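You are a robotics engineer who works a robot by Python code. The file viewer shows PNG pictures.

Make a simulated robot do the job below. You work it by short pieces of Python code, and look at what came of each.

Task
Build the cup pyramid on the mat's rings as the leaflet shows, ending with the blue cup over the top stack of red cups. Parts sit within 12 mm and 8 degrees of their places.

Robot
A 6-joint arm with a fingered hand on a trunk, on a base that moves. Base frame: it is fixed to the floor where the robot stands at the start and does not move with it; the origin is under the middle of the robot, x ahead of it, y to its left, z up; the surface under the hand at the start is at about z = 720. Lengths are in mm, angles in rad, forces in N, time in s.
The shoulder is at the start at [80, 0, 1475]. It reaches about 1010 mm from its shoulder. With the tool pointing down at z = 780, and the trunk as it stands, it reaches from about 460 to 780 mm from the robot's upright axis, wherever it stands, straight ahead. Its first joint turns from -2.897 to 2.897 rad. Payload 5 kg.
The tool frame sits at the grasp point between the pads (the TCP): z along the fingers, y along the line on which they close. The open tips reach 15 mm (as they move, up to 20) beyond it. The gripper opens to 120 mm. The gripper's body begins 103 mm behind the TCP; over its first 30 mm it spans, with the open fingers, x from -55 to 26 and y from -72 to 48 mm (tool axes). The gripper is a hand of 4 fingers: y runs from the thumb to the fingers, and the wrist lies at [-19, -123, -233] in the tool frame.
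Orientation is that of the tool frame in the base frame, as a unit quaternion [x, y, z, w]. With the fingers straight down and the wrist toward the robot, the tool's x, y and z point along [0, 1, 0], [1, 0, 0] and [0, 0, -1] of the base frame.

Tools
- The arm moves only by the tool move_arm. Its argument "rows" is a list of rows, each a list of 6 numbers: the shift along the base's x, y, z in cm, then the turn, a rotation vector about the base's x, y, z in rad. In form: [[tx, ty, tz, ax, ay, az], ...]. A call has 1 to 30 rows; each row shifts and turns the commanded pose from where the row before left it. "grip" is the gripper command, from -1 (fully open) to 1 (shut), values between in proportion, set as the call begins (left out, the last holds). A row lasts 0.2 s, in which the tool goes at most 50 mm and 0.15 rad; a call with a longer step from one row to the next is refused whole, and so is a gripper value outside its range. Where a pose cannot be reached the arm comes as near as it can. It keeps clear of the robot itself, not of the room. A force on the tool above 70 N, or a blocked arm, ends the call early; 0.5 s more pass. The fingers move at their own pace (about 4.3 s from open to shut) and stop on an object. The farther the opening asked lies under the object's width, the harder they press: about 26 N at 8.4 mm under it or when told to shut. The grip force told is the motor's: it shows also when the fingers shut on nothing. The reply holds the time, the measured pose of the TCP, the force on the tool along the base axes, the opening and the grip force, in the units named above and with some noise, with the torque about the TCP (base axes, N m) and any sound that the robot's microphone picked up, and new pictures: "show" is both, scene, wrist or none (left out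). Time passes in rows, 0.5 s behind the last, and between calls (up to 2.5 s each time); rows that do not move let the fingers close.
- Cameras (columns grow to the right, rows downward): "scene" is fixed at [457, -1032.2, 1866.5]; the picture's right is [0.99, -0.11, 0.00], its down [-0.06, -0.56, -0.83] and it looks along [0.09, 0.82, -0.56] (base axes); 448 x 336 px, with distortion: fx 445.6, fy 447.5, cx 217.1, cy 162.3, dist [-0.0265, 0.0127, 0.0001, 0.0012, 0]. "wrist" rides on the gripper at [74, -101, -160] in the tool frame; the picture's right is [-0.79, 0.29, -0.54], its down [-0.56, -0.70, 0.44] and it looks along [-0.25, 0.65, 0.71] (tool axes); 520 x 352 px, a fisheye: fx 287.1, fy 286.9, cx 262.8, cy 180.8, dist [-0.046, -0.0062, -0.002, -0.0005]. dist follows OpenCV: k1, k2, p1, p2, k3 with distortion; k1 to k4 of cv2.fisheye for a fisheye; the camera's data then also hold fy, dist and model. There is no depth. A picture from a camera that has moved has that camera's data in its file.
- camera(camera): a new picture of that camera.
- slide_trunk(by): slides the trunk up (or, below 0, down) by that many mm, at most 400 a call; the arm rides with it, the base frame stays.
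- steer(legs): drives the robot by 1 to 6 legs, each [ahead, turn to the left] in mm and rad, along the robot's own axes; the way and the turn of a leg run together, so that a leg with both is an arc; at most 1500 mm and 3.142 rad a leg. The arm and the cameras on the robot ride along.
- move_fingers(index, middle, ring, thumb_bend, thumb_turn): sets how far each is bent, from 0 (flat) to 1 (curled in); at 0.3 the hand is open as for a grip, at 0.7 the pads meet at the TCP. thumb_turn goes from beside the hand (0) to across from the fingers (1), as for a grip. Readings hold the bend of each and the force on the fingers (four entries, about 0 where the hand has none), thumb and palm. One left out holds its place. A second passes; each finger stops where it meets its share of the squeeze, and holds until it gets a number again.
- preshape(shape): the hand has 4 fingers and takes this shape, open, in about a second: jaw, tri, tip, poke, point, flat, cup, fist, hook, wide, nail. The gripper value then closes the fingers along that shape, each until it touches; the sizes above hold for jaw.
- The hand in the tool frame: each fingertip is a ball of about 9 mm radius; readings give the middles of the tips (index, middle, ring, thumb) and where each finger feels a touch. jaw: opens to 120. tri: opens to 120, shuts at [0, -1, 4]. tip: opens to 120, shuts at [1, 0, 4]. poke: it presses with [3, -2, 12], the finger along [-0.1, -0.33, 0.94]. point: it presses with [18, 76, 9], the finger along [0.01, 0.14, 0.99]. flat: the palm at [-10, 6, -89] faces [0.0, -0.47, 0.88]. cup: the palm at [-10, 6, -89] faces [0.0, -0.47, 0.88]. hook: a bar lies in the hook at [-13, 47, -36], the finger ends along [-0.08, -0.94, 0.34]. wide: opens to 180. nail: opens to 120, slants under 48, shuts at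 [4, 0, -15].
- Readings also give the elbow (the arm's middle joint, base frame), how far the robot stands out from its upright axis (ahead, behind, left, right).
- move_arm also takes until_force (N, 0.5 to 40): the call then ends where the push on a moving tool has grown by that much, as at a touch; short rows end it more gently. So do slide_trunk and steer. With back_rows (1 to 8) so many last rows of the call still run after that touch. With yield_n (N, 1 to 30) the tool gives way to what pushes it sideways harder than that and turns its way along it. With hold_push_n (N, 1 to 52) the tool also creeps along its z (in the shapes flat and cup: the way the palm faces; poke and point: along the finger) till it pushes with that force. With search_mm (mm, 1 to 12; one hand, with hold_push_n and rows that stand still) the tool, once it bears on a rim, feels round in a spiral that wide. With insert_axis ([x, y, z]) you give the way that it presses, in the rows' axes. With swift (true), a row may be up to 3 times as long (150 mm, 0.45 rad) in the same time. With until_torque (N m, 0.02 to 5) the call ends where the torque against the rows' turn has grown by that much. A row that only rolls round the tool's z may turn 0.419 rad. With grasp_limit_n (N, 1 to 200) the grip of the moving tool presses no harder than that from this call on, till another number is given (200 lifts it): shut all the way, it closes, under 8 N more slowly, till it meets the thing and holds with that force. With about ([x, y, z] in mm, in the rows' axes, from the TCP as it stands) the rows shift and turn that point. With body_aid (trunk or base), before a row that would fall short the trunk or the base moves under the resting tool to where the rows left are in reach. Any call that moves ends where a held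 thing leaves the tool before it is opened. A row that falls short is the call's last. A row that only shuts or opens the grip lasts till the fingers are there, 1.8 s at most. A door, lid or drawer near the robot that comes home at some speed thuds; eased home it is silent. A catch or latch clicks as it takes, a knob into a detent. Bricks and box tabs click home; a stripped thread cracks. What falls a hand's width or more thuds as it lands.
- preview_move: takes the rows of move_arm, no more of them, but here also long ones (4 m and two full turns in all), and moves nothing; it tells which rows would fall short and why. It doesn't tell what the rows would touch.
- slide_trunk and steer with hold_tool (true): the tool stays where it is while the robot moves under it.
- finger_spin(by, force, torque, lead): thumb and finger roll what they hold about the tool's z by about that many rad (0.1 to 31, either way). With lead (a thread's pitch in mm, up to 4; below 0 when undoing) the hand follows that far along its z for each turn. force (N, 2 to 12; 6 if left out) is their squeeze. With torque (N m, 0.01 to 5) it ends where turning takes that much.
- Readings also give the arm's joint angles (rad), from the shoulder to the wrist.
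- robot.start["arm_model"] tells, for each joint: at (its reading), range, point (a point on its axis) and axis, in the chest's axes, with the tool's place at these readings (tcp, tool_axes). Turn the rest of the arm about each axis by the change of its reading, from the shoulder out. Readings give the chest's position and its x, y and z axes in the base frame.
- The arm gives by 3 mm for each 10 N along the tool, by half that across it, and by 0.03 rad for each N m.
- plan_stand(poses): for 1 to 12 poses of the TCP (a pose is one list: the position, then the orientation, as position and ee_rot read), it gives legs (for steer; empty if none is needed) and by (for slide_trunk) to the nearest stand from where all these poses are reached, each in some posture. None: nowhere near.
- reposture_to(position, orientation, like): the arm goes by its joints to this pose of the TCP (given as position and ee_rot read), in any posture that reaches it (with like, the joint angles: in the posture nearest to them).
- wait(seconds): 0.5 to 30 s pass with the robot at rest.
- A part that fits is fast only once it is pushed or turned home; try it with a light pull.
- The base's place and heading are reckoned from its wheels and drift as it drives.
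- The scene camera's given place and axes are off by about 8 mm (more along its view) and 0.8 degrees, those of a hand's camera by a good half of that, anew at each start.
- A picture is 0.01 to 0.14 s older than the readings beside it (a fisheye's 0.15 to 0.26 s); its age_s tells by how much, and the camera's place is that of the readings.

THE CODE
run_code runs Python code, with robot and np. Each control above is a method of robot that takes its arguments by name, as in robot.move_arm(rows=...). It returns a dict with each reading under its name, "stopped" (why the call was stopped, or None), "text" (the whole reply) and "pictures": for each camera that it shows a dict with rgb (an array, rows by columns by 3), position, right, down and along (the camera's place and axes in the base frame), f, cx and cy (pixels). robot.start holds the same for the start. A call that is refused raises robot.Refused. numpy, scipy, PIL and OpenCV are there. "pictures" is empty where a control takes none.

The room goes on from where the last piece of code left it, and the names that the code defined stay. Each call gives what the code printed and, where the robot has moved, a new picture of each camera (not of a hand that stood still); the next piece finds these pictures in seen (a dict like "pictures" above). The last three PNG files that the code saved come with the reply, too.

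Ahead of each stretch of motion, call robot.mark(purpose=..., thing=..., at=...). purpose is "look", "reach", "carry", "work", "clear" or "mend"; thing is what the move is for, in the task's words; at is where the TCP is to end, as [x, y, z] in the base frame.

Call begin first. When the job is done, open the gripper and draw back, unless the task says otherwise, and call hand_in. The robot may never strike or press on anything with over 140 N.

Request:
begin()

```text
The code runs in /workdir/runs/start0.
time: 0.0
position: [291.4, 654.5, 1064.5]
ee_rot: [0.707, 0.707, 0.0, 0.0]
contact_force: [0.2, -0.2, 0.1]
moment: [0.0, 0.0, -0.02]
finger_gap: 119.5
gripper_force: 0.1
shape: jaw
bend: [0.3, 0.3, 0.3, 0.3, 0.97]
finger forces: [0.0, 0.0, 0.1, 0.0, 0.0, 0.0]
fingertips: [[7.9, 67.2, 4.6], [-13.7, 69.5, 5.3], [-35.5, 68.7, 0.4], [0.1, -68.8, 2.1]]
joint angles: [-1.433, 0.764, 0.0, 1.185, -0.658, -1.791, 1.232]
elbow: [123.8, 306.9, 1206.1]
trunk travel left (down, up): [-754.0, 86.0]
robot x, y, heading: [0.3, -3.3, 0.003]
stands out: [383.0, 296.0, 744.0, 338.0]
chest position: [0.7, 0.8, 1474.9]
chest axes: [[1.0, 0.0, 0.0], [0.0, 1.0, -0.0002], [0.0, 0.0002, 1.0]]
at 0 s; pictures: scene, wrist
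```

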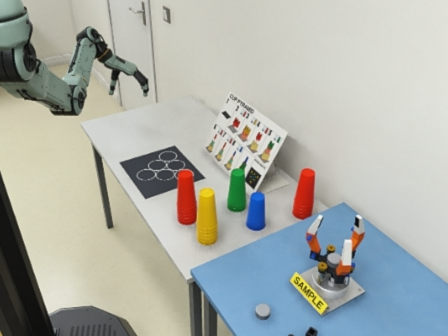

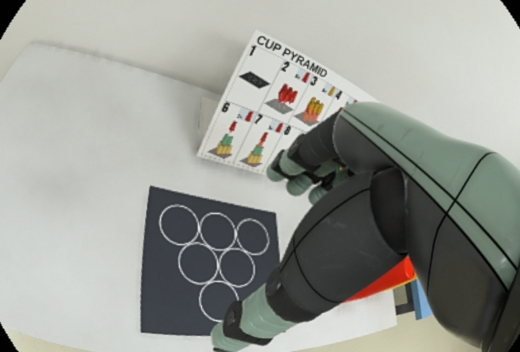

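```python
from PIL import Image
import cv2, json
s=robot.start
print(s.keys())
for k,v in s.items():
    if k not in('pictures','text'): print(k,v)
for c,p in s['pictures'].items():
    print(c,{k:v for k,v in p.items() if k!='rgb'})
def big(rgb,name,box=None,z=3):
    im=Image.fromarray(np.asarray(rgb).astype(np.uint8))
    if box: im=im.crop(box)
    im=im.resize((int(im.width*z),int(im.height*z)),Image.BICUBIC); im.save(name)
big(s['pictures']['scene']['rgb'],'a.png',(100,80,340,260),5)
big(s['pictures']['wrist']['rgb'],'b.png',(180,20,380,190),6)
big(s['pictures']['scene']['rgb'],'c.png',(195,85,300,200),10)
```

```text
dict_keys(['stopped', 'text', 'time', 'position', 'ee_rot', 'contact_force', 'moment', 'finger_gap', 'gripper_force', 'shape', 'bend', 'finger forces', 'fingertips', 'joint angles', 'elbow', 'trunk travel left (down, up)', 'robot x, y, heading', 'stands out', 'chest position', 'chest axes', 'pictures', 'arm_model'])
stopped None
time 0.0
position [291.4, 654.5, 1064.5]
ee_rot [0.707, 0.707, 0.0, 0.0]
contact_force [0.2, -0.2, 0.1]
moment [0.0, 0.0, -0.02]
finger_gap 119.5
gripper_force 0.1
shape jaw
bend [0.3, 0.3, 0.3, 0.3, 0.97]
finger forces [0.0, 0.0, 0.1, 0.0, 0.0, 0.0]
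fingertips [[7.9, 67.2, 4.6], [-13.7, 69.5, 5.3], [-35.5, 68.7, 0.4], [0.1, -68.8, 2.1]]
joint angles [-1.433, 0.764, 0.0, 1.185, -0.658, -1.791, 1.232]
elbow [123.8, 306.9, 1206.1]
trunk travel left (down, up) [-754.0, 86.0]
robot x, y, heading [0.3, -3.3, 0.003]
stands out [383.0, 296.0, 744.0, 338.0]
chest position [0.7, 0.8, 1474.9]
chest axes [[1.0, 0.0, 0.0], [0.0, 1.0, -0.0002], [0.0, 0.0002, 1.0]]
arm_model {'at': [-1.43326, 0.76411, 0.0, 1.1849, -0.65712, -1.79071, 1.23238], 'range': [[-2.86234, 2.86234], [-1.15192, 2.16421], [0.0, 0.0], [0.03491, 2.56563], [-2.86234, 2.86234], [-2.00713, 2.00713], [-3.00197, 3.00197]], 'point': [[79.9, -0.4, 105.1], [79.9, -0.3, 0.1], [91.5, 83.4, -88.1], [122.4, 306.4, -267.0], [138.2, 420.7, -262.8], [167.7, 633.4, -177.4], [209.8, 633.4, -233.3]], 'axis': [[0.0, 0.0002, -1.0], [0.9906, -0.1371, 0.0], [0.0, 0.0, 0.0], [0.9906, -0.1371, 0.0], [0.1274, 0.9205, 0.3694], [0.7533, -0.3321, 0.5676], [0.6019, 0.0002, -0.7986]], 'slides': [False, False, False, False, False, False, False], 'tcp': [290.6, 652.9, -410.4], 'tool_axes': [[0.0, 1.0, 0.0002], [1.0, 0.0, 0.0], [0.0, 0.0002, -1.0]]}
scene {'position': array([  457. , -1032.2,  1866.5]), 'right': array([ 0.9943, -0.1062,  0.    ]), 'down': array([-0.0598, -0.5604, -0.8261]), 'along': array([ 0.0877,  0.8214, -0.5636]), 'f': 445.6, 'cx': 217.1, 'cy': 162.3, 'fy': 447.5, 'dist': array([-0.0265,  0.0127,  0.0001,  0.0012,  0.    ]), 'model': 'radial', 'age_s': 0.104}
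wrist {'position': array([ 189.5,  727.9, 1223.4]), 'right': array([ 0.2863, -0.7898,  0.5425]), 'down': array([-0.7015, -0.5584, -0.4428]), 'along': array([ 0.6527, -0.2537, -0.7139]), 'f': 287.1, 'cx': 262.8, 'cy': 180.8, 'fy': 286.9, 'dist': array([-0.046 , -0.0062, -0.002 , -0.0005]), 'model': 'fisheye', 'age_s': 0.236}
at 0 s; pictures: a.png, b.png, c.png
```

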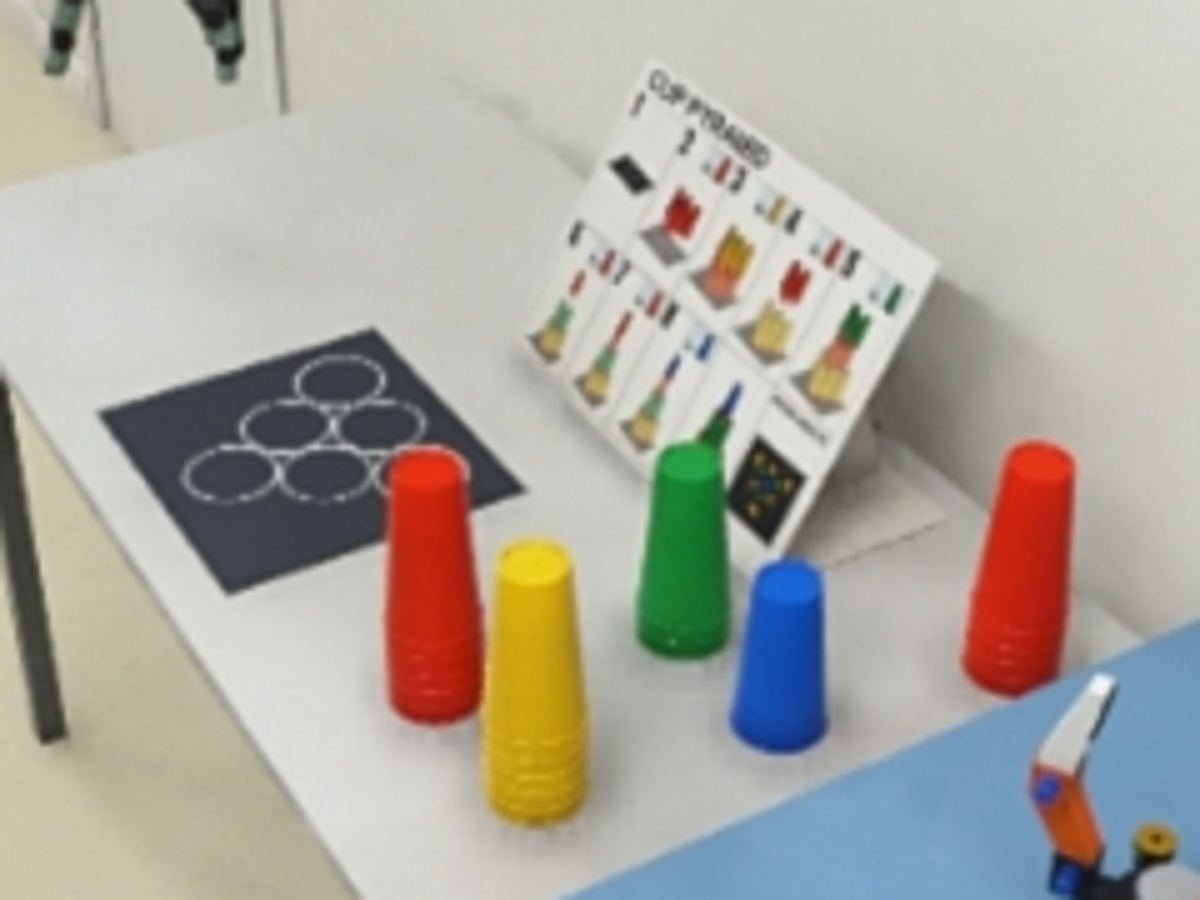

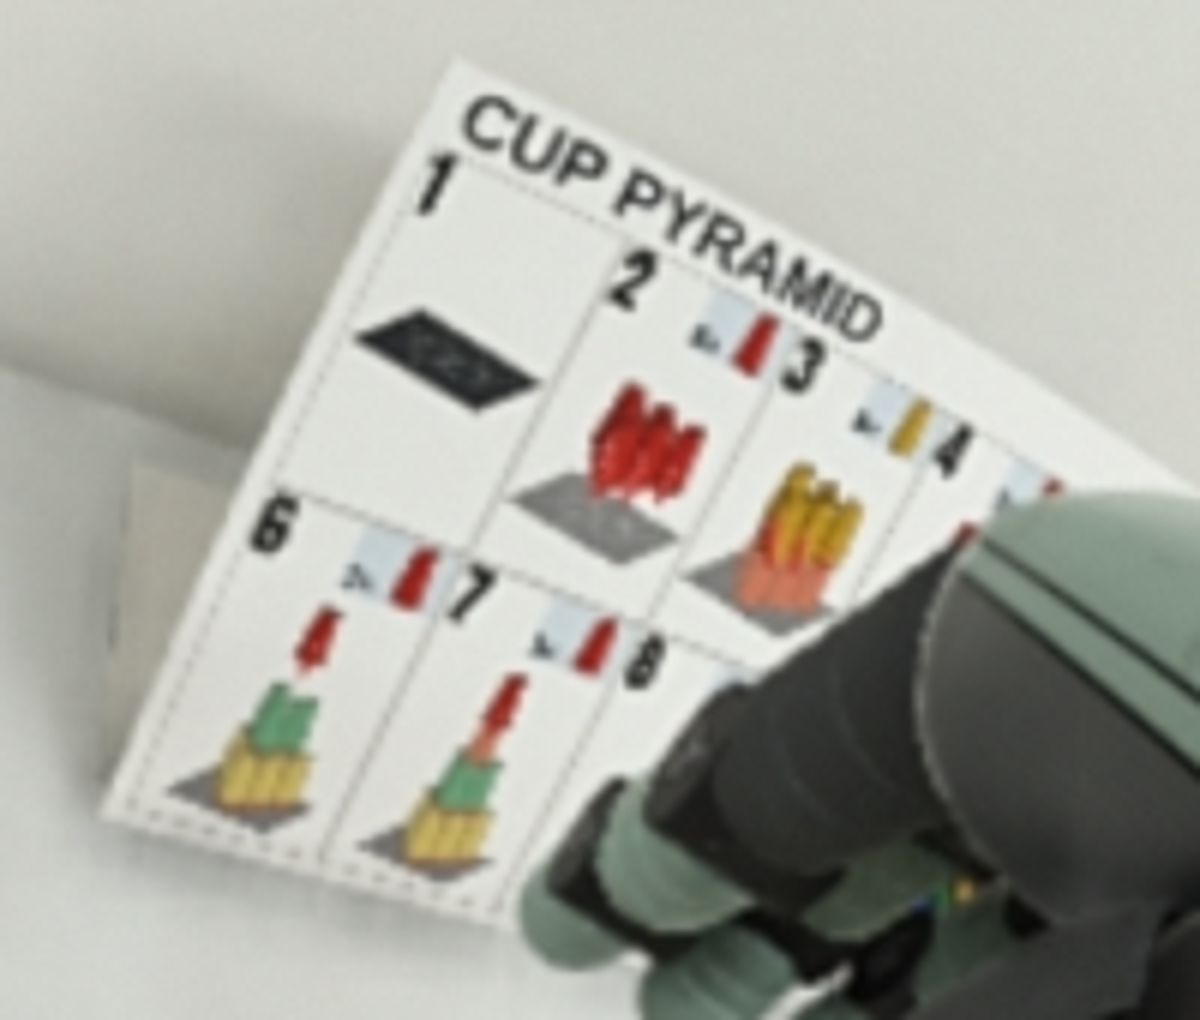

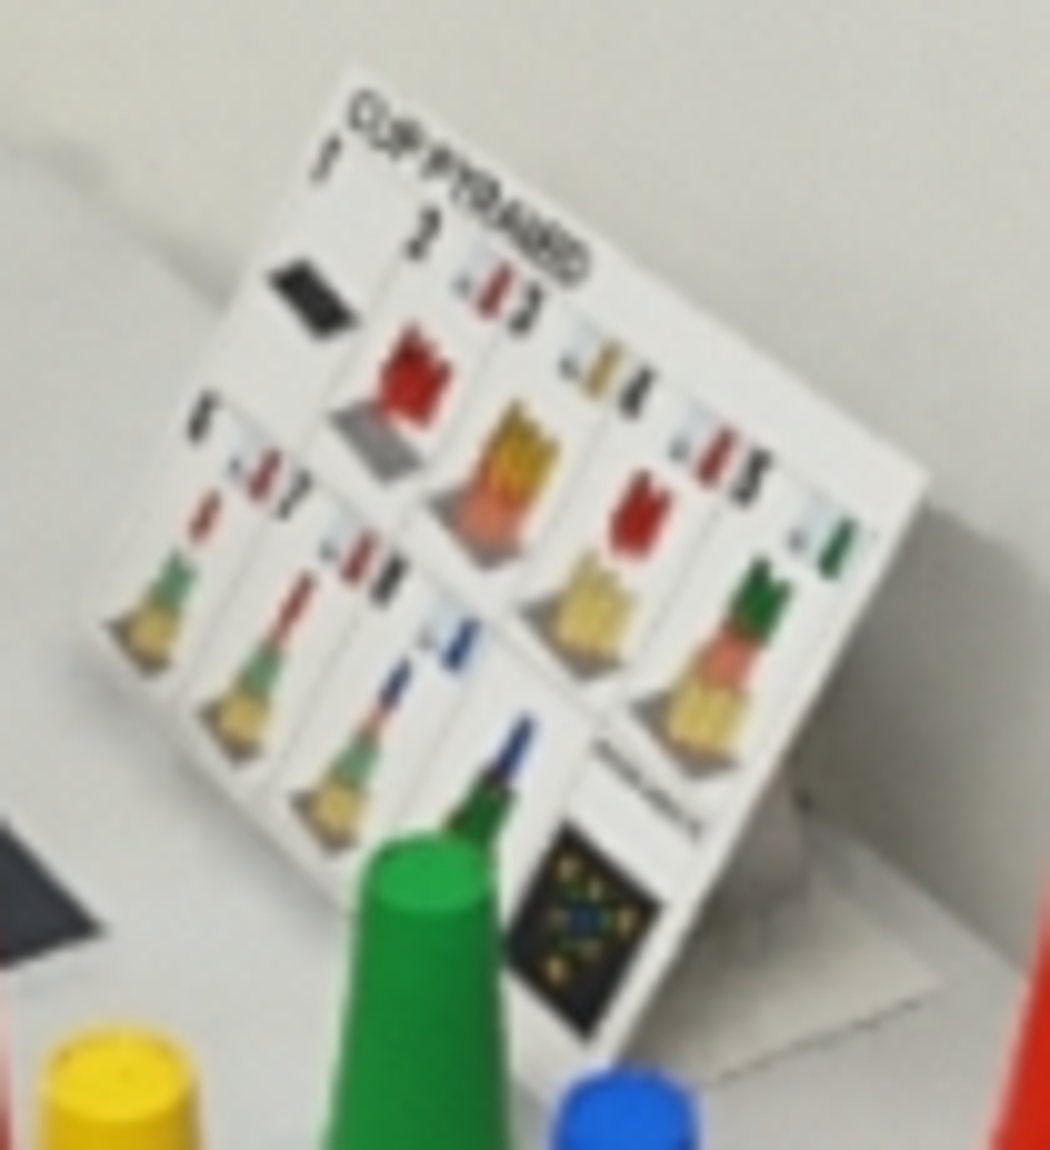

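```python
def avg(cam,n=12):
    ims=[];
    for i in range(n):
        r=robot.camera(camera=cam); p=r['pictures'][cam]; ims.append(p['rgb'].astype(float))
    p=dict(p); p['rgb']=np.mean(ims,0); p['ims']=ims; p['r']=r
    return p
S0=avg('scene',16); W0=avg('wrist',16)
print(S0['r']['text'])
print(np.std(S0['ims'],0).mean(),np.std(W0['ims'],0).mean())
def big(rgb,name,box=None,z=3):
    im=Image.fromarray(np.clip(np.asarray(rgb),0,255).astype(np.uint8))
    if box: im=im.crop(box)
    im=im.resize((int(im.width*z),int(im.height*z)),Image.LANCZOS); im.save(name)
big(S0['rgb'],'a.png',(165,155,325,255),8)
big(W0['rgb'],'b.png',(190,55,370,180),7)
big(W0['rgb'],'c.png',None,2.5)
```

```text
taken
0.7291876957065052 6.164700970969536
at 0 s; pictures: a.png, b.png, c.png
```

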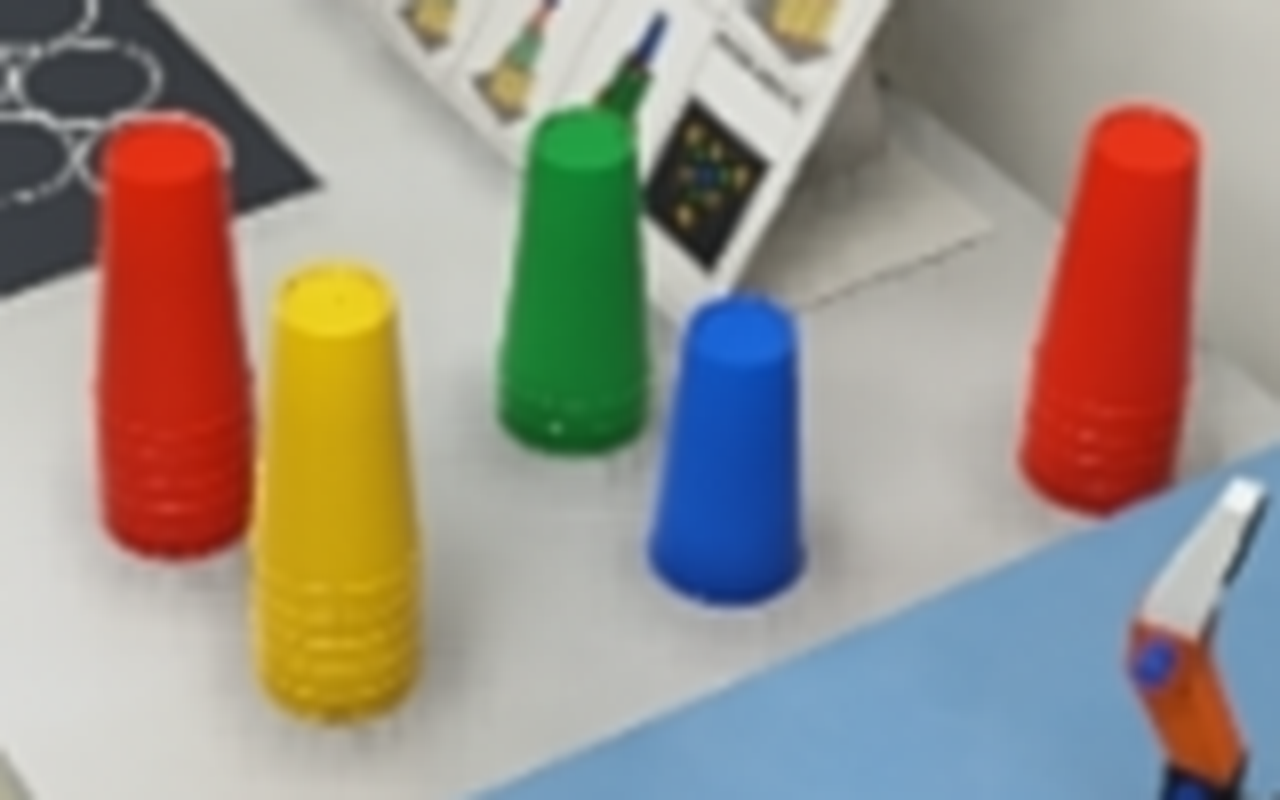

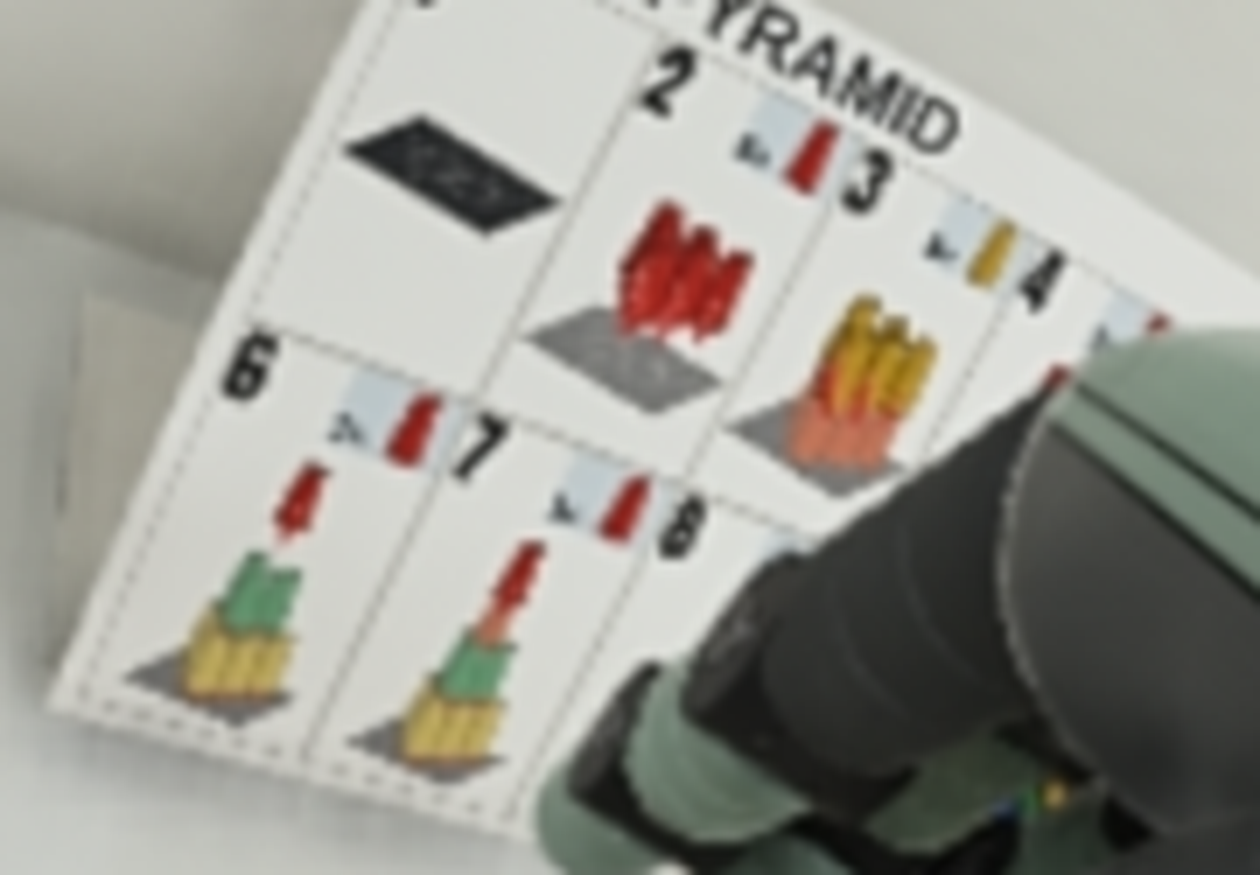

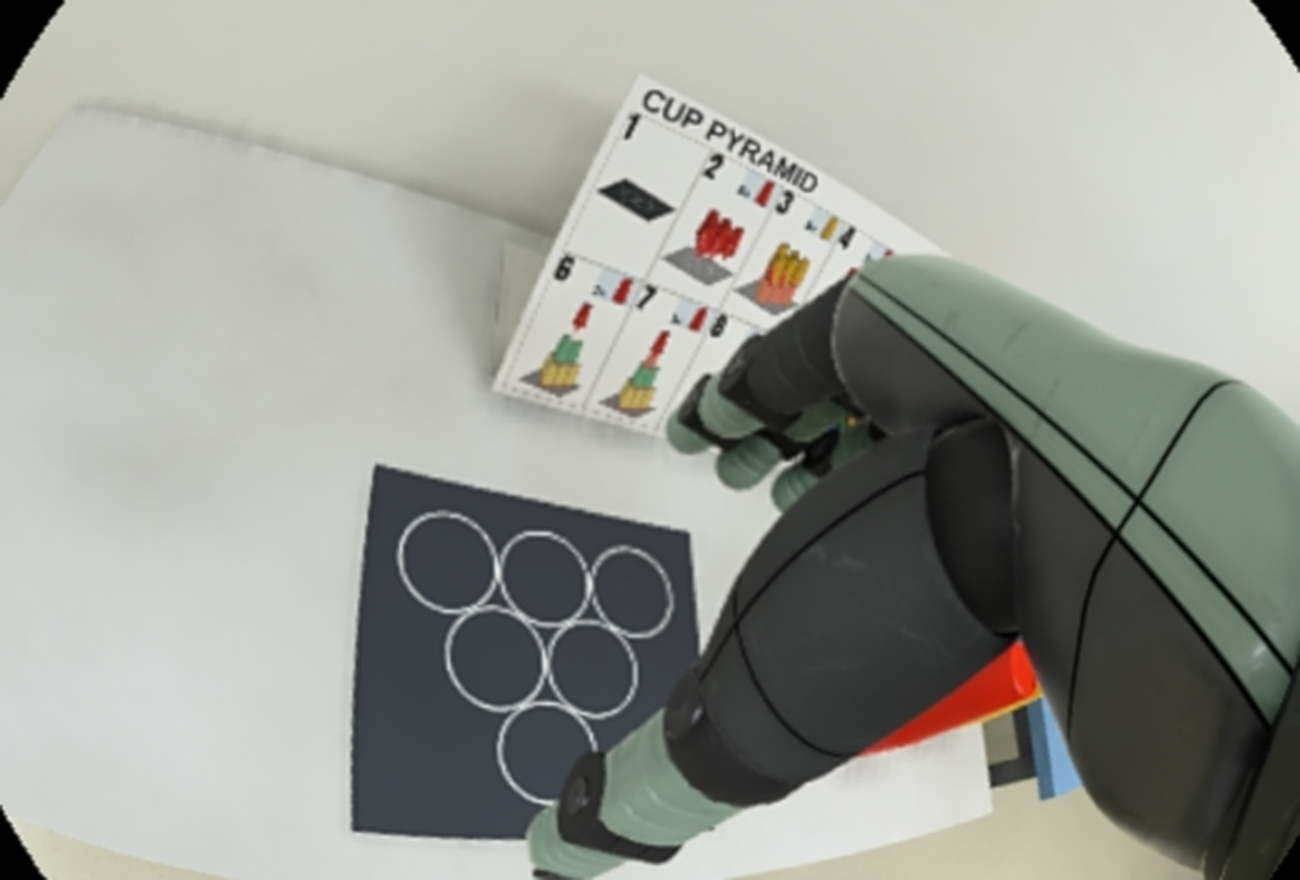

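```python
from scipy.spatial.transform import Rotation as Rot
from scipy.optimize import least_squares
np.set_printoptions(precision=1,suppress=True,linewidth=160)
def proj(p,X):
    X=np.atleast_2d(np.asarray(X,float)); d=X-np.asarray(p['position'])
    x=d@p['right']; y=d@p['down']; z=d@p['along']; k=p['dist']
    if p['model']=='fisheye':
        r=np.hypot(x,y); th=np.arctan2(r,z); td=th*(1+k[0]*th**2+k[1]*th**4+k[2]*th**6+k[3]*th**8)
        u=x/np.maximum(r,1e-9)*td; v=y/np.maximum(r,1e-9)*td
    else:
        a=x/z;b=y/z;r2=a*a+b*b;g=1+k[0]*r2+k[1]*r2**2+k[4]*r2**3
        u=a*g+2*k[2]*a*b+k[3]*(r2+2*a*a); v=b*g+k[2]*(r2+2*b*b)+2*k[3]*a*b
    return np.c_[p['f']*u+p['cx'],p['fy']*v+p['cy']]
def ray(p,uv):
    uv=np.atleast_2d(np.asarray(uv,float)); K=np.array([[p['f'],0,p['cx']],[0,p['fy'],p['cy']],[0,0,1]])
    if p['model']=='fisheye': n=cv2.fisheye.undistortPoints(uv[:,None,:],K,np.array(p['dist']))[:,0]
    else: n=cv2.undistortPoints(uv[:,None,:],K,np.array(p['dist']))[:,0]
    d=n[:,:1]*p['right']+n[:,1:]*p['down']+p['along']
    return d/np.linalg.norm(d,axis=1,keepdims=True)
def onz(p,uv,z):
    d=ray(p,uv); t=(z-p['position'][2])/d[:,2]
    return p['position']+d*t[:,None]
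wr=np.array([[447,561],[545,578],[632,591],[496,658],[592,669],[547,752]])/2.5-0.5
print(onz(W0,wr,721))
sr=np.array([[340,380],[380,426],[421,474],[287,427],[326,474],[231,475]])/5+[100,80]-0.5
print(onz(S0,sr,721))
print('mat w',onz(W0,np.array([[375,464],[689,533],[352,830]])/2.5-.5,721))
print('mat s',onz(S0,np.array([[374,327],[528,490],[98,411],[228,595]])/5+[100,80]-.5,721))
tops=np.array([[163,152],[336,299],[583,138],[742,330],[1143,138]])/8+[165,155]-.5
bots=np.array([[176,510],[338,668],[573,408],[727,555],[1097,465]])/8+[165,155]-.5
B=onz(S0,bots,720);print(B)
for t,b in zip(tops,B):
    d=ray(S0,t)[0]; tt=((b[:2]-S0['position'][:2])@d[:2])/(d[:2]@d[:2]); print(S0['position']+tt*d)
print('table',onz(S0,[[81,123],[190,95],[187,279],[330,208]],720))
print('leaf',onz(S0,[[204,149],[253,194],[288,183]],720))
big(S0['rgb'],'a.png',None,3)
```

```text
[[430.  675.7 721. ]
 [464.6 599.1 721. ]
 [499.  523.8 721. ]
 [381.7 607.7 721. ]
 [415.  532.1 721. ]
 [333.5 541.4 721. ]]
[[411.  717.6 721. ]
 [445.9 638.2 721. ]
 [479.6 560.3 721. ]
 [362.1 645.5 721. ]
 [396.5 569.1 721. ]
 [313.4 576.5 721. ]]
mat w [[465.5 764.5 721. ]
 [587.7 490.2 721. ]
 [209.2 649.6 721. ]]
mat s [[445.1 807.2 721. ]
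 [571.  526.8 721. ]
 [189.5 689.8 721. ]
 [315.2 408.9 721. ]]
[[477.4 271.8 720. ]
 [545.7 155.9 720. ]
 [678.6 327.1 720. ]
 [736.1 212.2 720. ]
 [927.9 256.8 720. ]]
[479.8 271.8 931.7]
[547.7 155.8 933.2]
[679.4 326.9 885.2]
[736.3 212.1 855.8]
[928.  256.8 916.1]
table [[ -37.9 1078.   720. ]
 [ 551.3 1348.8  720. ]
 [ 463.9  -28.8  720. ]
 [1047.4  271.9  720. ]]
leaf [[585.1 756.9 720. ]
 [758.4 392.6 720. ]
 [920.2 451.  720. ]]
at 0 s; pictures: a.png
```

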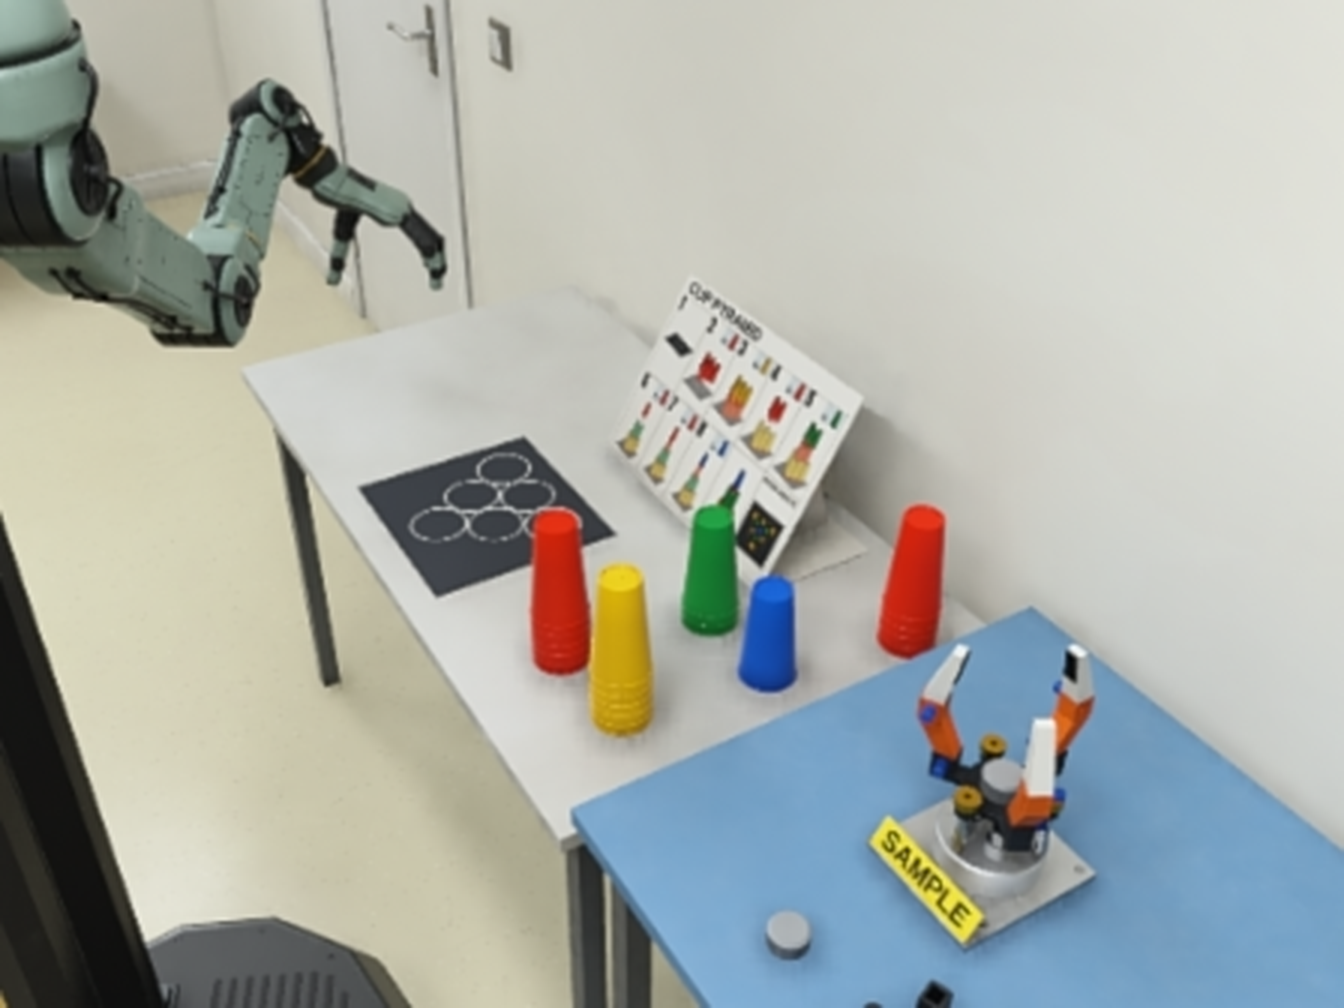

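```python
np.set_printoptions(precision=4)
for i in range(4):
    r=robot.camera(camera='wrist');p=r['pictures']['wrist'];print(p['position'],p['right'],p['along'],list(r.keys()), p['rgb'].mean())
AM=s['arm_model']
Q0=np.array(AM['at']);PT=np.array(AM['point']);AX=np.array(AM['axis']);RG=np.array(AM['range'])
def fk(q):
    R=np.eye(3);t=np.zeros(3);pts=[]
    for i in range(7):
        pts.append(R@PT[i]+t)
        if i==2: continue
        Ri=Rot.from_rotvec(AX[i]/np.linalg.norm(AX[i])*(q[i]-Q0[i])).as_matrix()
        t=R@(PT[i]-Ri@PT[i])+t; R=R@Ri
    return R@np.array(AM['tcp'])+t, R@np.array(AM['tool_axes']).T, np.array(pts)
RD=np.array([[0,1,0],[1,0,0],[0,0,-1.]]).T
def Ryaw(deg): return Rot.from_euler('z',deg,degrees=True).as_matrix()@RD
IDX=[0,1,3,4,5,6]
def ik(P,R,chest=(0,0,1475),head=0,q0=None):
    C=Rot.from_euler('z',head).as_matrix(); Pc=C.T@(np.array(P)-chest); Rc=C.T@R
    q0=Q0 if q0 is None else q0
    def f(x):
        q=np.zeros(7);q[IDX]=x;p,r,_=fk(q)
        return np.r_[p-Pc,300*Rot.from_matrix(r@Rc.T).as_rotvec()]
    o=least_squares(f,np.clip(q0[IDX],RG[IDX,0]+1e-3,RG[IDX,1]-1e-3),bounds=(RG[IDX,0],RG[IDX,1]))
    q=np.zeros(7);q[IDX]=o.x
    return q,np.linalg.norm(o.fun),fk(q)[2]@C.T+chest
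np.set_printoptions(precision=2)
for H in (1475,1400):
  for nm,P,y in [('redA hi',(495,240,1060),30),('redA lo',(495,240,836),30),('yel hi',(562,125,1100),20),('yel lo',(562,125,836),20),('r0',(430,676,836),55),('r0',(430,676,836),24),('r2',(499,524,836),45),('r5',(333,541,836),60),('r5',(333,541,1020),60)]:
    q,e,pts=ik(P,Ryaw(y),(0,0,H));print(H,nm,q,round(e,1),pts[3])
```

```text
[ 189.5  727.9 1223.4] [ 0.2863 -0.7898  0.5425] [ 0.6527 -0.2537 -0.7139] ['stopped', 'text', 'taken', 'pictures'] 146.63421292249419
[ 189.5  727.9 1223.4] [ 0.2863 -0.7898  0.5425] [ 0.6527 -0.2537 -0.7139] ['stopped', 'text', 'taken', 'pictures'] 162.5124562937063
[ 189.5  727.9 1223.4] [ 0.2863 -0.7898  0.5425] [ 0.6527 -0.2537 -0.7139] ['stopped', 'text', 'taken', 'pictures'] 164.2719696969697
[ 189.5  727.9 1223.4] [ 0.2863 -0.7898  0.5425] [ 0.6527 -0.2537 -0.7139] ['stopped', 'text', 'taken', 'pictures'] 159.51177702505828
1475 redA hi [-0.47  0.13  0.    2.24  0.03 -1.72 -0.04] 0.0 [ 162.11   41.5  1076.71]
1475 redA lo [-0.47 -0.06  0.    1.75  0.04 -1.05 -0.06] 0.0 [  93.44    6.54 1066.46]
1475 yel hi [-0.17  0.25  0.    2.22  0.11 -1.83 -0.11] 0.0 [ 215.84   23.35 1090.14]
1475 yel lo [-0.17 -0.    0.    1.69  0.12 -1.05 -0.2 ] 0.0 [ 116.17    5.97 1067.84]
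1475 r0 [-1.09  0.91  0.    0.21 -0.17 -0.47  0.25] 4.2 [ 239.68  304.87 1254.74]
1475 r0 [-1.18  0.91  0.    0.21 -0.67 -0.71  1.19] 18.4 [ 210.85  320.22 1257.53]
1475 r2 [-0.89  0.44  0.    1.08 -0.08 -0.88  0.13] 0.0 [ 212.3   161.79 1123.79]
1475 r5 [-1.11  0.23  0.    1.39 -0.05 -0.98  0.08] 0.0 [ 138.04  118.17 1088.06]
1475 r5 [-1.12  0.33  0.    1.82 -0.04 -1.5   0.06] 0.0 [ 153.33  149.37 1101.71]
1400 redA hi [-0.47  0.28  0.    2.32  0.03 -1.96 -0.03] 0.0 [ 214.5    68.18 1020.08]
1400 redA lo [-0.47 -0.04  0.    1.95  0.03 -1.27 -0.05] 0.0 [101.28  10.53 991.88]
1400 yel hi [-0.17  0.38  0.    2.29  0.12 -2.01 -0.09] 10.7 [ 265.81   31.67 1037.26]
1400 yel lo [-0.17  0.02  0.    1.89  0.11 -1.27 -0.17] 0.0 [124.44   7.41 993.68]
1400 r0 [-1.09  0.73  0.    0.81 -0.1  -0.89  0.17] 0.0 [ 218.65  264.66 1121.24]
1400 r0 [-1.19  0.82  0.    0.62 -0.52 -1.01  0.95] 0.0 [ 201.28  300.25 1150.79]
1400 r2 [-0.89  0.43  0.    1.32 -0.07 -1.11  0.11] 0.0 [ 209.97  158.94 1046.62]
1400 r5 [-1.11  0.24  0.    1.6  -0.04 -1.2   0.07] 0.0 [ 139.73  121.64 1014.4 ]
1400 r5 [-1.12  0.42  0.    1.92 -0.04 -1.69  0.05] 0.0 [ 168.95  181.23 1044.67]
at 0 s; pictures: none, as the robot has not moved
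```

```python
from scipy.ndimage import map_coordinates
def samp(img,uv): return map_coordinates(img,[uv[...,1],uv[...,0]],order=1,mode='nearest')
def adj(p,d):
    # d: shift (3) and rotation (3) in the camera's own axes
    M=np.c_[p['right'],p['down'],p['along']]; U,_,Vt=np.linalg.svd(M);M=U@Vt
    M2=M@Rot.from_rotvec(d[3:6]).as_matrix()
    q=dict(p);q['position']=p['position']+M@d[:3];q['right'],q['down'],q['along']=M2.T
    return q
def ringc(m):
    x,y,a,z,sp=m[:5]; h=sp*np.sqrt(3)/2
    L=np.array([[2*h/3,sp],[2*h/3,0],[2*h/3,-sp],[-h/3,sp/2],[-h/3,-sp/2],[-4*h/3,0]])
    c,s_=np.cos(a),np.sin(a)
    return np.c_[L@np.array([[c,s_],[-s_,c]])+[x,y],np.full(6,z)]
def ringpts(p,m,which=range(6),w=7,n=72):
    g=p['rgb'].astype(float).mean(2); sat=np.ptp(p['rgb'].astype(float),axis=2); C=ringc(m); out=[]
    rr=np.linspace(m[5]-w,m[5]+w,57)
    for i in which:
        for a in np.linspace(0,2*np.pi,n,endpoint=False):
            e=np.array([np.cos(a),np.sin(a),0]); X=C[i]+m[5]*e
            if min(np.linalg.norm(X-C[j]) for j in range(6) if j!=i)<m[5]+w+1: continue
            uv=proj(p,C[i]+rr[:,None]*e)
            if uv.min()<2 or uv[:,0].max()>g.shape[1]-3 or uv[:,1].max()>g.shape[0]-3: continue
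            v=samp(g,uv); k=v.argmax(); b=max(v[0],v[-1])
            if v[k]-b<35 or b>105 or min(v[0],v[-1])<25 or samp(sat,uv).max()>35: continue
            wt=np.clip(v-(b+0.3*(v[k]-b)),0,None); out.append((i,*((wt@uv)/wt.sum())))
    return np.array(out)
def ringres(p,m,pts):
    C=ringc(m)[pts[:,0].astype(int)]; X=onz(p,pts[:,1:],m[3]); d=X-C; r=np.linalg.norm(d,axis=1); e=d/r[:,None]
    a=proj(p,C+e*m[5]); t=proj(p,C+e*m[5]+np.c_[-e[:,1],e[:,0],e[:,2]]*.5)-a; t/=np.linalg.norm(t,axis=1,keepdims=True)
    dd=pts[:,1:]-a
    return dd[:,0]*t[:,1]-dd[:,1]*t[:,0]
m=np.array([420.6,580,np.radians(24.5),721,84,41])
for it in range(3):
    pw=ringpts(W0,m); o=least_squares(lambda x:np.r_[ringres(W0,x,pw),(x[3]-721)],m,loss='soft_l1',f_scale=.3);m=o.x
print(m,len(pw),o.fun.std()); mW=m.copy()
m=np.array([401.4,618,np.radians(24.5),721,85,41.5])
for it in range(3):
    ps=ringpts(S0,m,w=12); o=least_squares(lambda x:np.r_[ringres(S0,x,ps),(x[3]-721)],m,loss='soft_l1',f_scale=.3);m=o.x
print(m,len(ps),o.fun.std())
def overlay(p,curves,name,box=None,z=3,pts=None):
    im=Image.fromarray(np.clip(p['rgb'],0,255).astype(np.uint8)); box=box or (0,0,im.width,im.height)
    im=im.crop(box); a=np.array(im.resize((int(im.width*z),int(im.height*z)),Image.LANCZOS))
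    for X in curves:
        for u in (proj(p,X)+.5-box[:2])*z: cv2.circle(a,(int(u[0]),int(u[1])),1,(0,255,255),-1)
    if pts is not None:
        for u in (np.array(pts)+.5-box[:2])*z: cv2.circle(a,(int(u[0]),int(u[1])),1,(255,0,255),-1)
    Image.fromarray(a).save(name)
def circ(c,r,n=60,R=np.eye(3)):
    a=np.linspace(0,2*np.pi,n,endpoint=False); return np.array(c)+r*np.c_[np.cos(a),np.sin(a),0*a]@R.T
tips=np.array(s['fingertips'])@RD.T+s['position']
def ball(p,c,r=9):
    d=c-p['position'];d/=np.linalg.norm(d);u=np.cross(d,[0,0,1]);u/=np.linalg.norm(u);return circ(c,r,24,np.c_[u,np.cross(d,u),d])
overlay(S0,[ball(S0,t) for t in tips],'a.png',(90,60,170,110),12)
overlay(W0,[ball(W0,t) for t in tips],'b.png',(130,130,380,352),4,pw[:,1:])
```

```text
[420.86 578.84   0.42 721.    82.81  39.84] 251 0.1129618933272454
[401.43 618.97   0.43 721.    83.45  39.96] 140 0.11367883830197892
at 0 s; pictures: a.png, b.png
```

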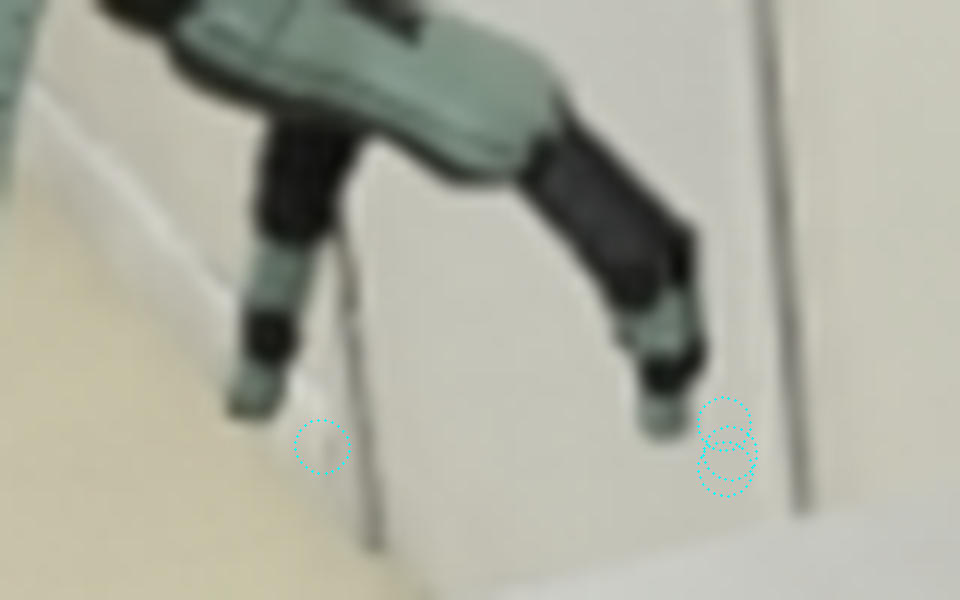

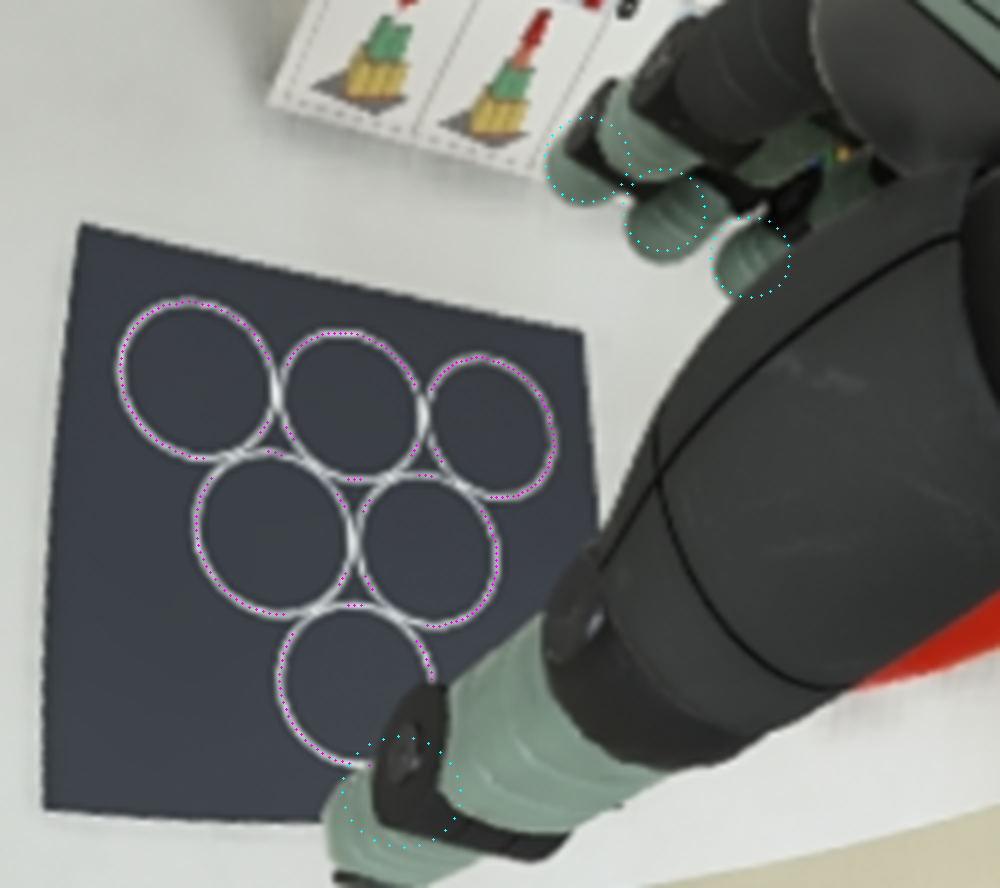

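```python
def f(x):
    ds,dw,mm=x[:6],x[6:12],x[12:]
    Sx=adj(S0,ds)
    tp=(proj(Sx,tips[[2,3]])-(np.array([[663,412],[255,393]])/12+[90,60]-.5)).ravel()/0.5
    return np.r_[ringres(Sx,mm,ps)/.3,ringres(adj(W0,dw),mm,pw)/.3,ds/[6,6,10,.01,.01,.01],dw/[3,3,4,.005,.005,.005],(mm[3]-721)/4,tp]
o=least_squares(f,np.r_[np.zeros(12),mW],x_scale='jac');DS,DW,M=o.x[:6],o.x[6:12],o.x[12:]
np.set_printoptions(precision=4);print(DS,DW,M);np.set_printoptions(precision=1)
def chroma(rgb,col):
    a=rgb.astype(float);R,G,Bl=a[...,0],a[...,1],a[...,2]
    return {'r':R-np.maximum(G,Bl)-np.clip(G-Bl,0,None)*.3,'y':np.minimum(R,G)-Bl,'g':G-np.maximum(R,Bl),'b':Bl-np.maximum(R,G)}[col]
def hullpts(p,rings):
    uv=np.vstack([proj(p,c) for c in rings]).astype(np.float32)
    return cv2.convexHull(uv)[:,0]
ST={}
Sx=adj(S0,DS)
B=onz(Sx,bots,M[3]-1)
for nm,t,b in zip(['rA','y','g','b','rB'],tops,B):
    d=ray(Sx,t)[0]; tt=((b[:2]-Sx['position'][:2])@d[:2])/(d[:2]@d[:2]); print(nm,b,Sx['position']+tt*d); ST[nm]=b
N={'rA':6,'y':6,'g':3,'b':1,'rB':5}
cur=[]
for k,b in ST.items(): cur+= [circ(b,40),circ(b+[0,0,15*(N[k]-1)],40),circ(b+[0,0,135+15*(N[k]-1)],27)]
overlay(Sx,cur,'a.png',(165,155,325,255),8)
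```

```text
[  58.7219 -105.7394   52.1855   -0.0857   -0.0355    0.0811] [  1.8792  21.044  -38.9053  -0.0518   0.0379   0.059 ] [377.366  544.6986   0.3355 710.7153  87.8595  41.9294]
rA [454.6 252.8 709.7] [477.5 253.7 927.6]
y [519.8 140.4 709.7] [541.6 140.1 931.8]
g [649.3 280.  709.7] [663.7 278.4 878.9]
b [703.3 171.7 709.7] [714.1 169.8 851. ]
rB [881.9 191.5 709.7] [894.  187.6 910.3]
at 0 s; pictures: a.png
```

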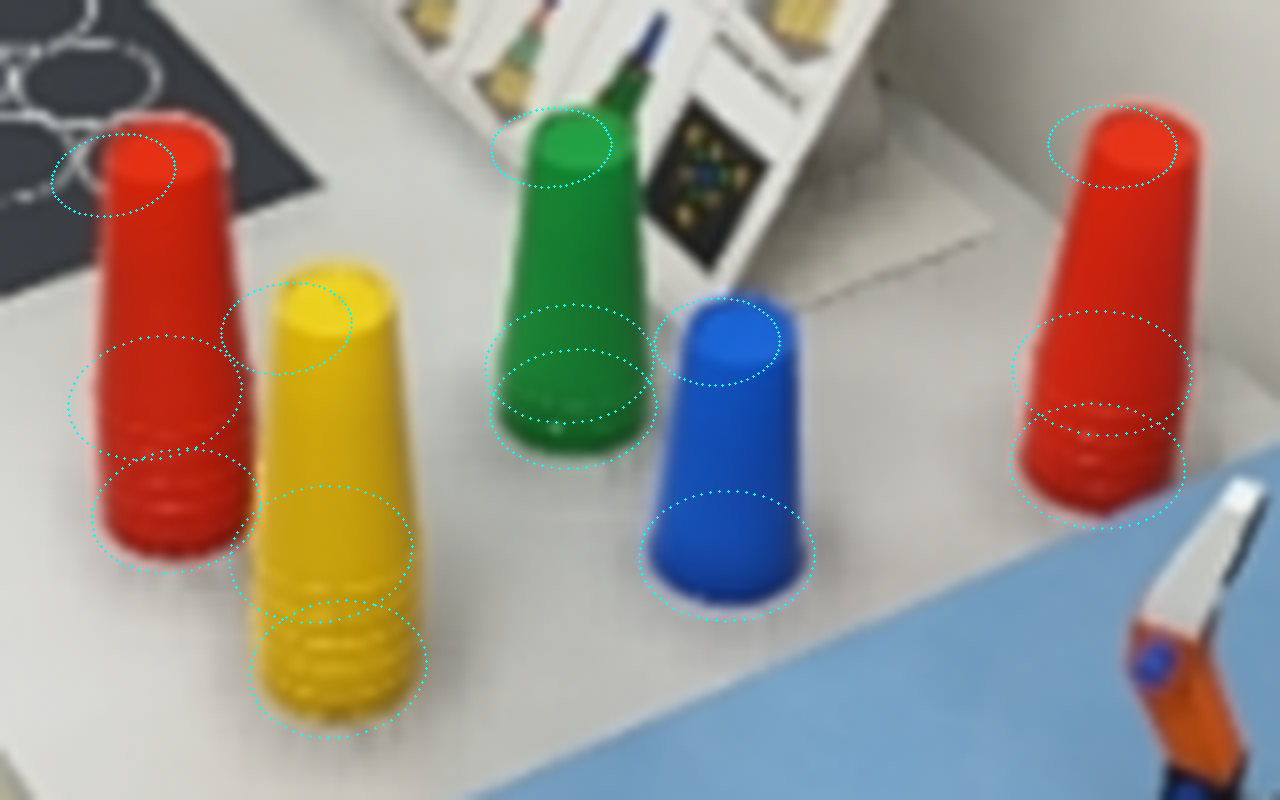

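```python
print(o.status,o.cost,o.nfev,o.fun[-4:],o.fun[:len(ps)].std(),o.fun[len(ps):len(ps)+len(pw)].std())
x0=np.r_[np.zeros(12),mW];print(f(x0)[-4:])
def gn(f,x0,sc,it=12,hub=None):
    x=np.array(x0,float);sc=np.array(sc,float)
    for k in range(it):
        r=f(x);J=np.array([(f(x+np.eye(len(x))[i]*sc[i]*1e-2)-r)/1e-2 for i in range(len(x))]).T
        w=np.ones(len(r)) if hub is None else 1/np.sqrt(np.maximum(1,np.abs(r)/hub))
        dx=np.linalg.lstsq(J*w[:,None],-r*w,rcond=None)[0];x=x+dx*sc
        if np.abs(dx).max()<5e-3:break
    Jw=J*w[:,None]
    return x,f(x),np.sqrt(np.diag(np.linalg.pinv(Jw.T@Jw)))*sc
x0[3:5]=[-4.7/446,5.5/446]
print(f(x0)[-4:])
cs=[1,1,1,.001,.001,.001]
x,r,sd=gn(f,x0,cs+cs+[1,1,.01,1,1,1]);np.set_printoptions(precision=4);print(x,sd,(r**2).sum(),r[-4:]);np.set_printoptions(precision=1)
DS,DW,M=x[:6],x[6:12],x[12:]
Sx=adj(S0,DS)
B=onz(Sx,bots,M[3]-1)
for nm,t,b in zip(['rA','y','g','b','rB'],tops,B):
    d=ray(Sx,t)[0]; tt=((b[:2]-Sx['position'][:2])@d[:2])/(d[:2]@d[:2]); print(nm,b,Sx['position']+tt*d); ST[nm]=b
cur=[]
for k,b in ST.items(): cur+= [circ(b,40),circ(b+[0,0,15*(N[k]-1)],40),circ(b+[0,0,135+15*(N[k]-1)],27)]
overlay(Sx,cur,'a.png',(165,155,325,255),8)
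```

```text
2 4183.972899076672 26 [-1.3 -4.6 -1.9  0.2] 7.181266153945979 0.49143725679040506
[10.4  9.5 11.2  9. ]
[-1.  -0.4 -0.6 -1. ]
[  5.0498   5.5904  -0.8435  -0.0068   0.0084   0.0005  -0.8354  -1.2973   6.4536  -0.0012   0.002    0.0016 422.5612 579.6628   0.4201 723.4855  81.7234
  39.3107] [5.1004 4.4379 8.7045 0.0023 0.0027 0.0033 2.7098 1.8848 1.9141 0.0027 0.0023 0.0029 1.7821 2.823  0.0037 2.326  0.4045 0.1953] 60.54996066158723 [ 0.1867  0.4699  0.7715 -0.0578]
rA [495.  241.1 722.5] [496.6 241.  932.4]
y [561.6 127.4 722.5] [562.8 127.3 934.1]
g [693.9 294.5 722.5] [693.9 294.5 886.2]
b [750.1 181.8 722.5] [749.6 181.9 857.3]
rB [939.9 224.9 722.5] [938.9 225.3 916.9]
at 0 s; pictures: a.png
```

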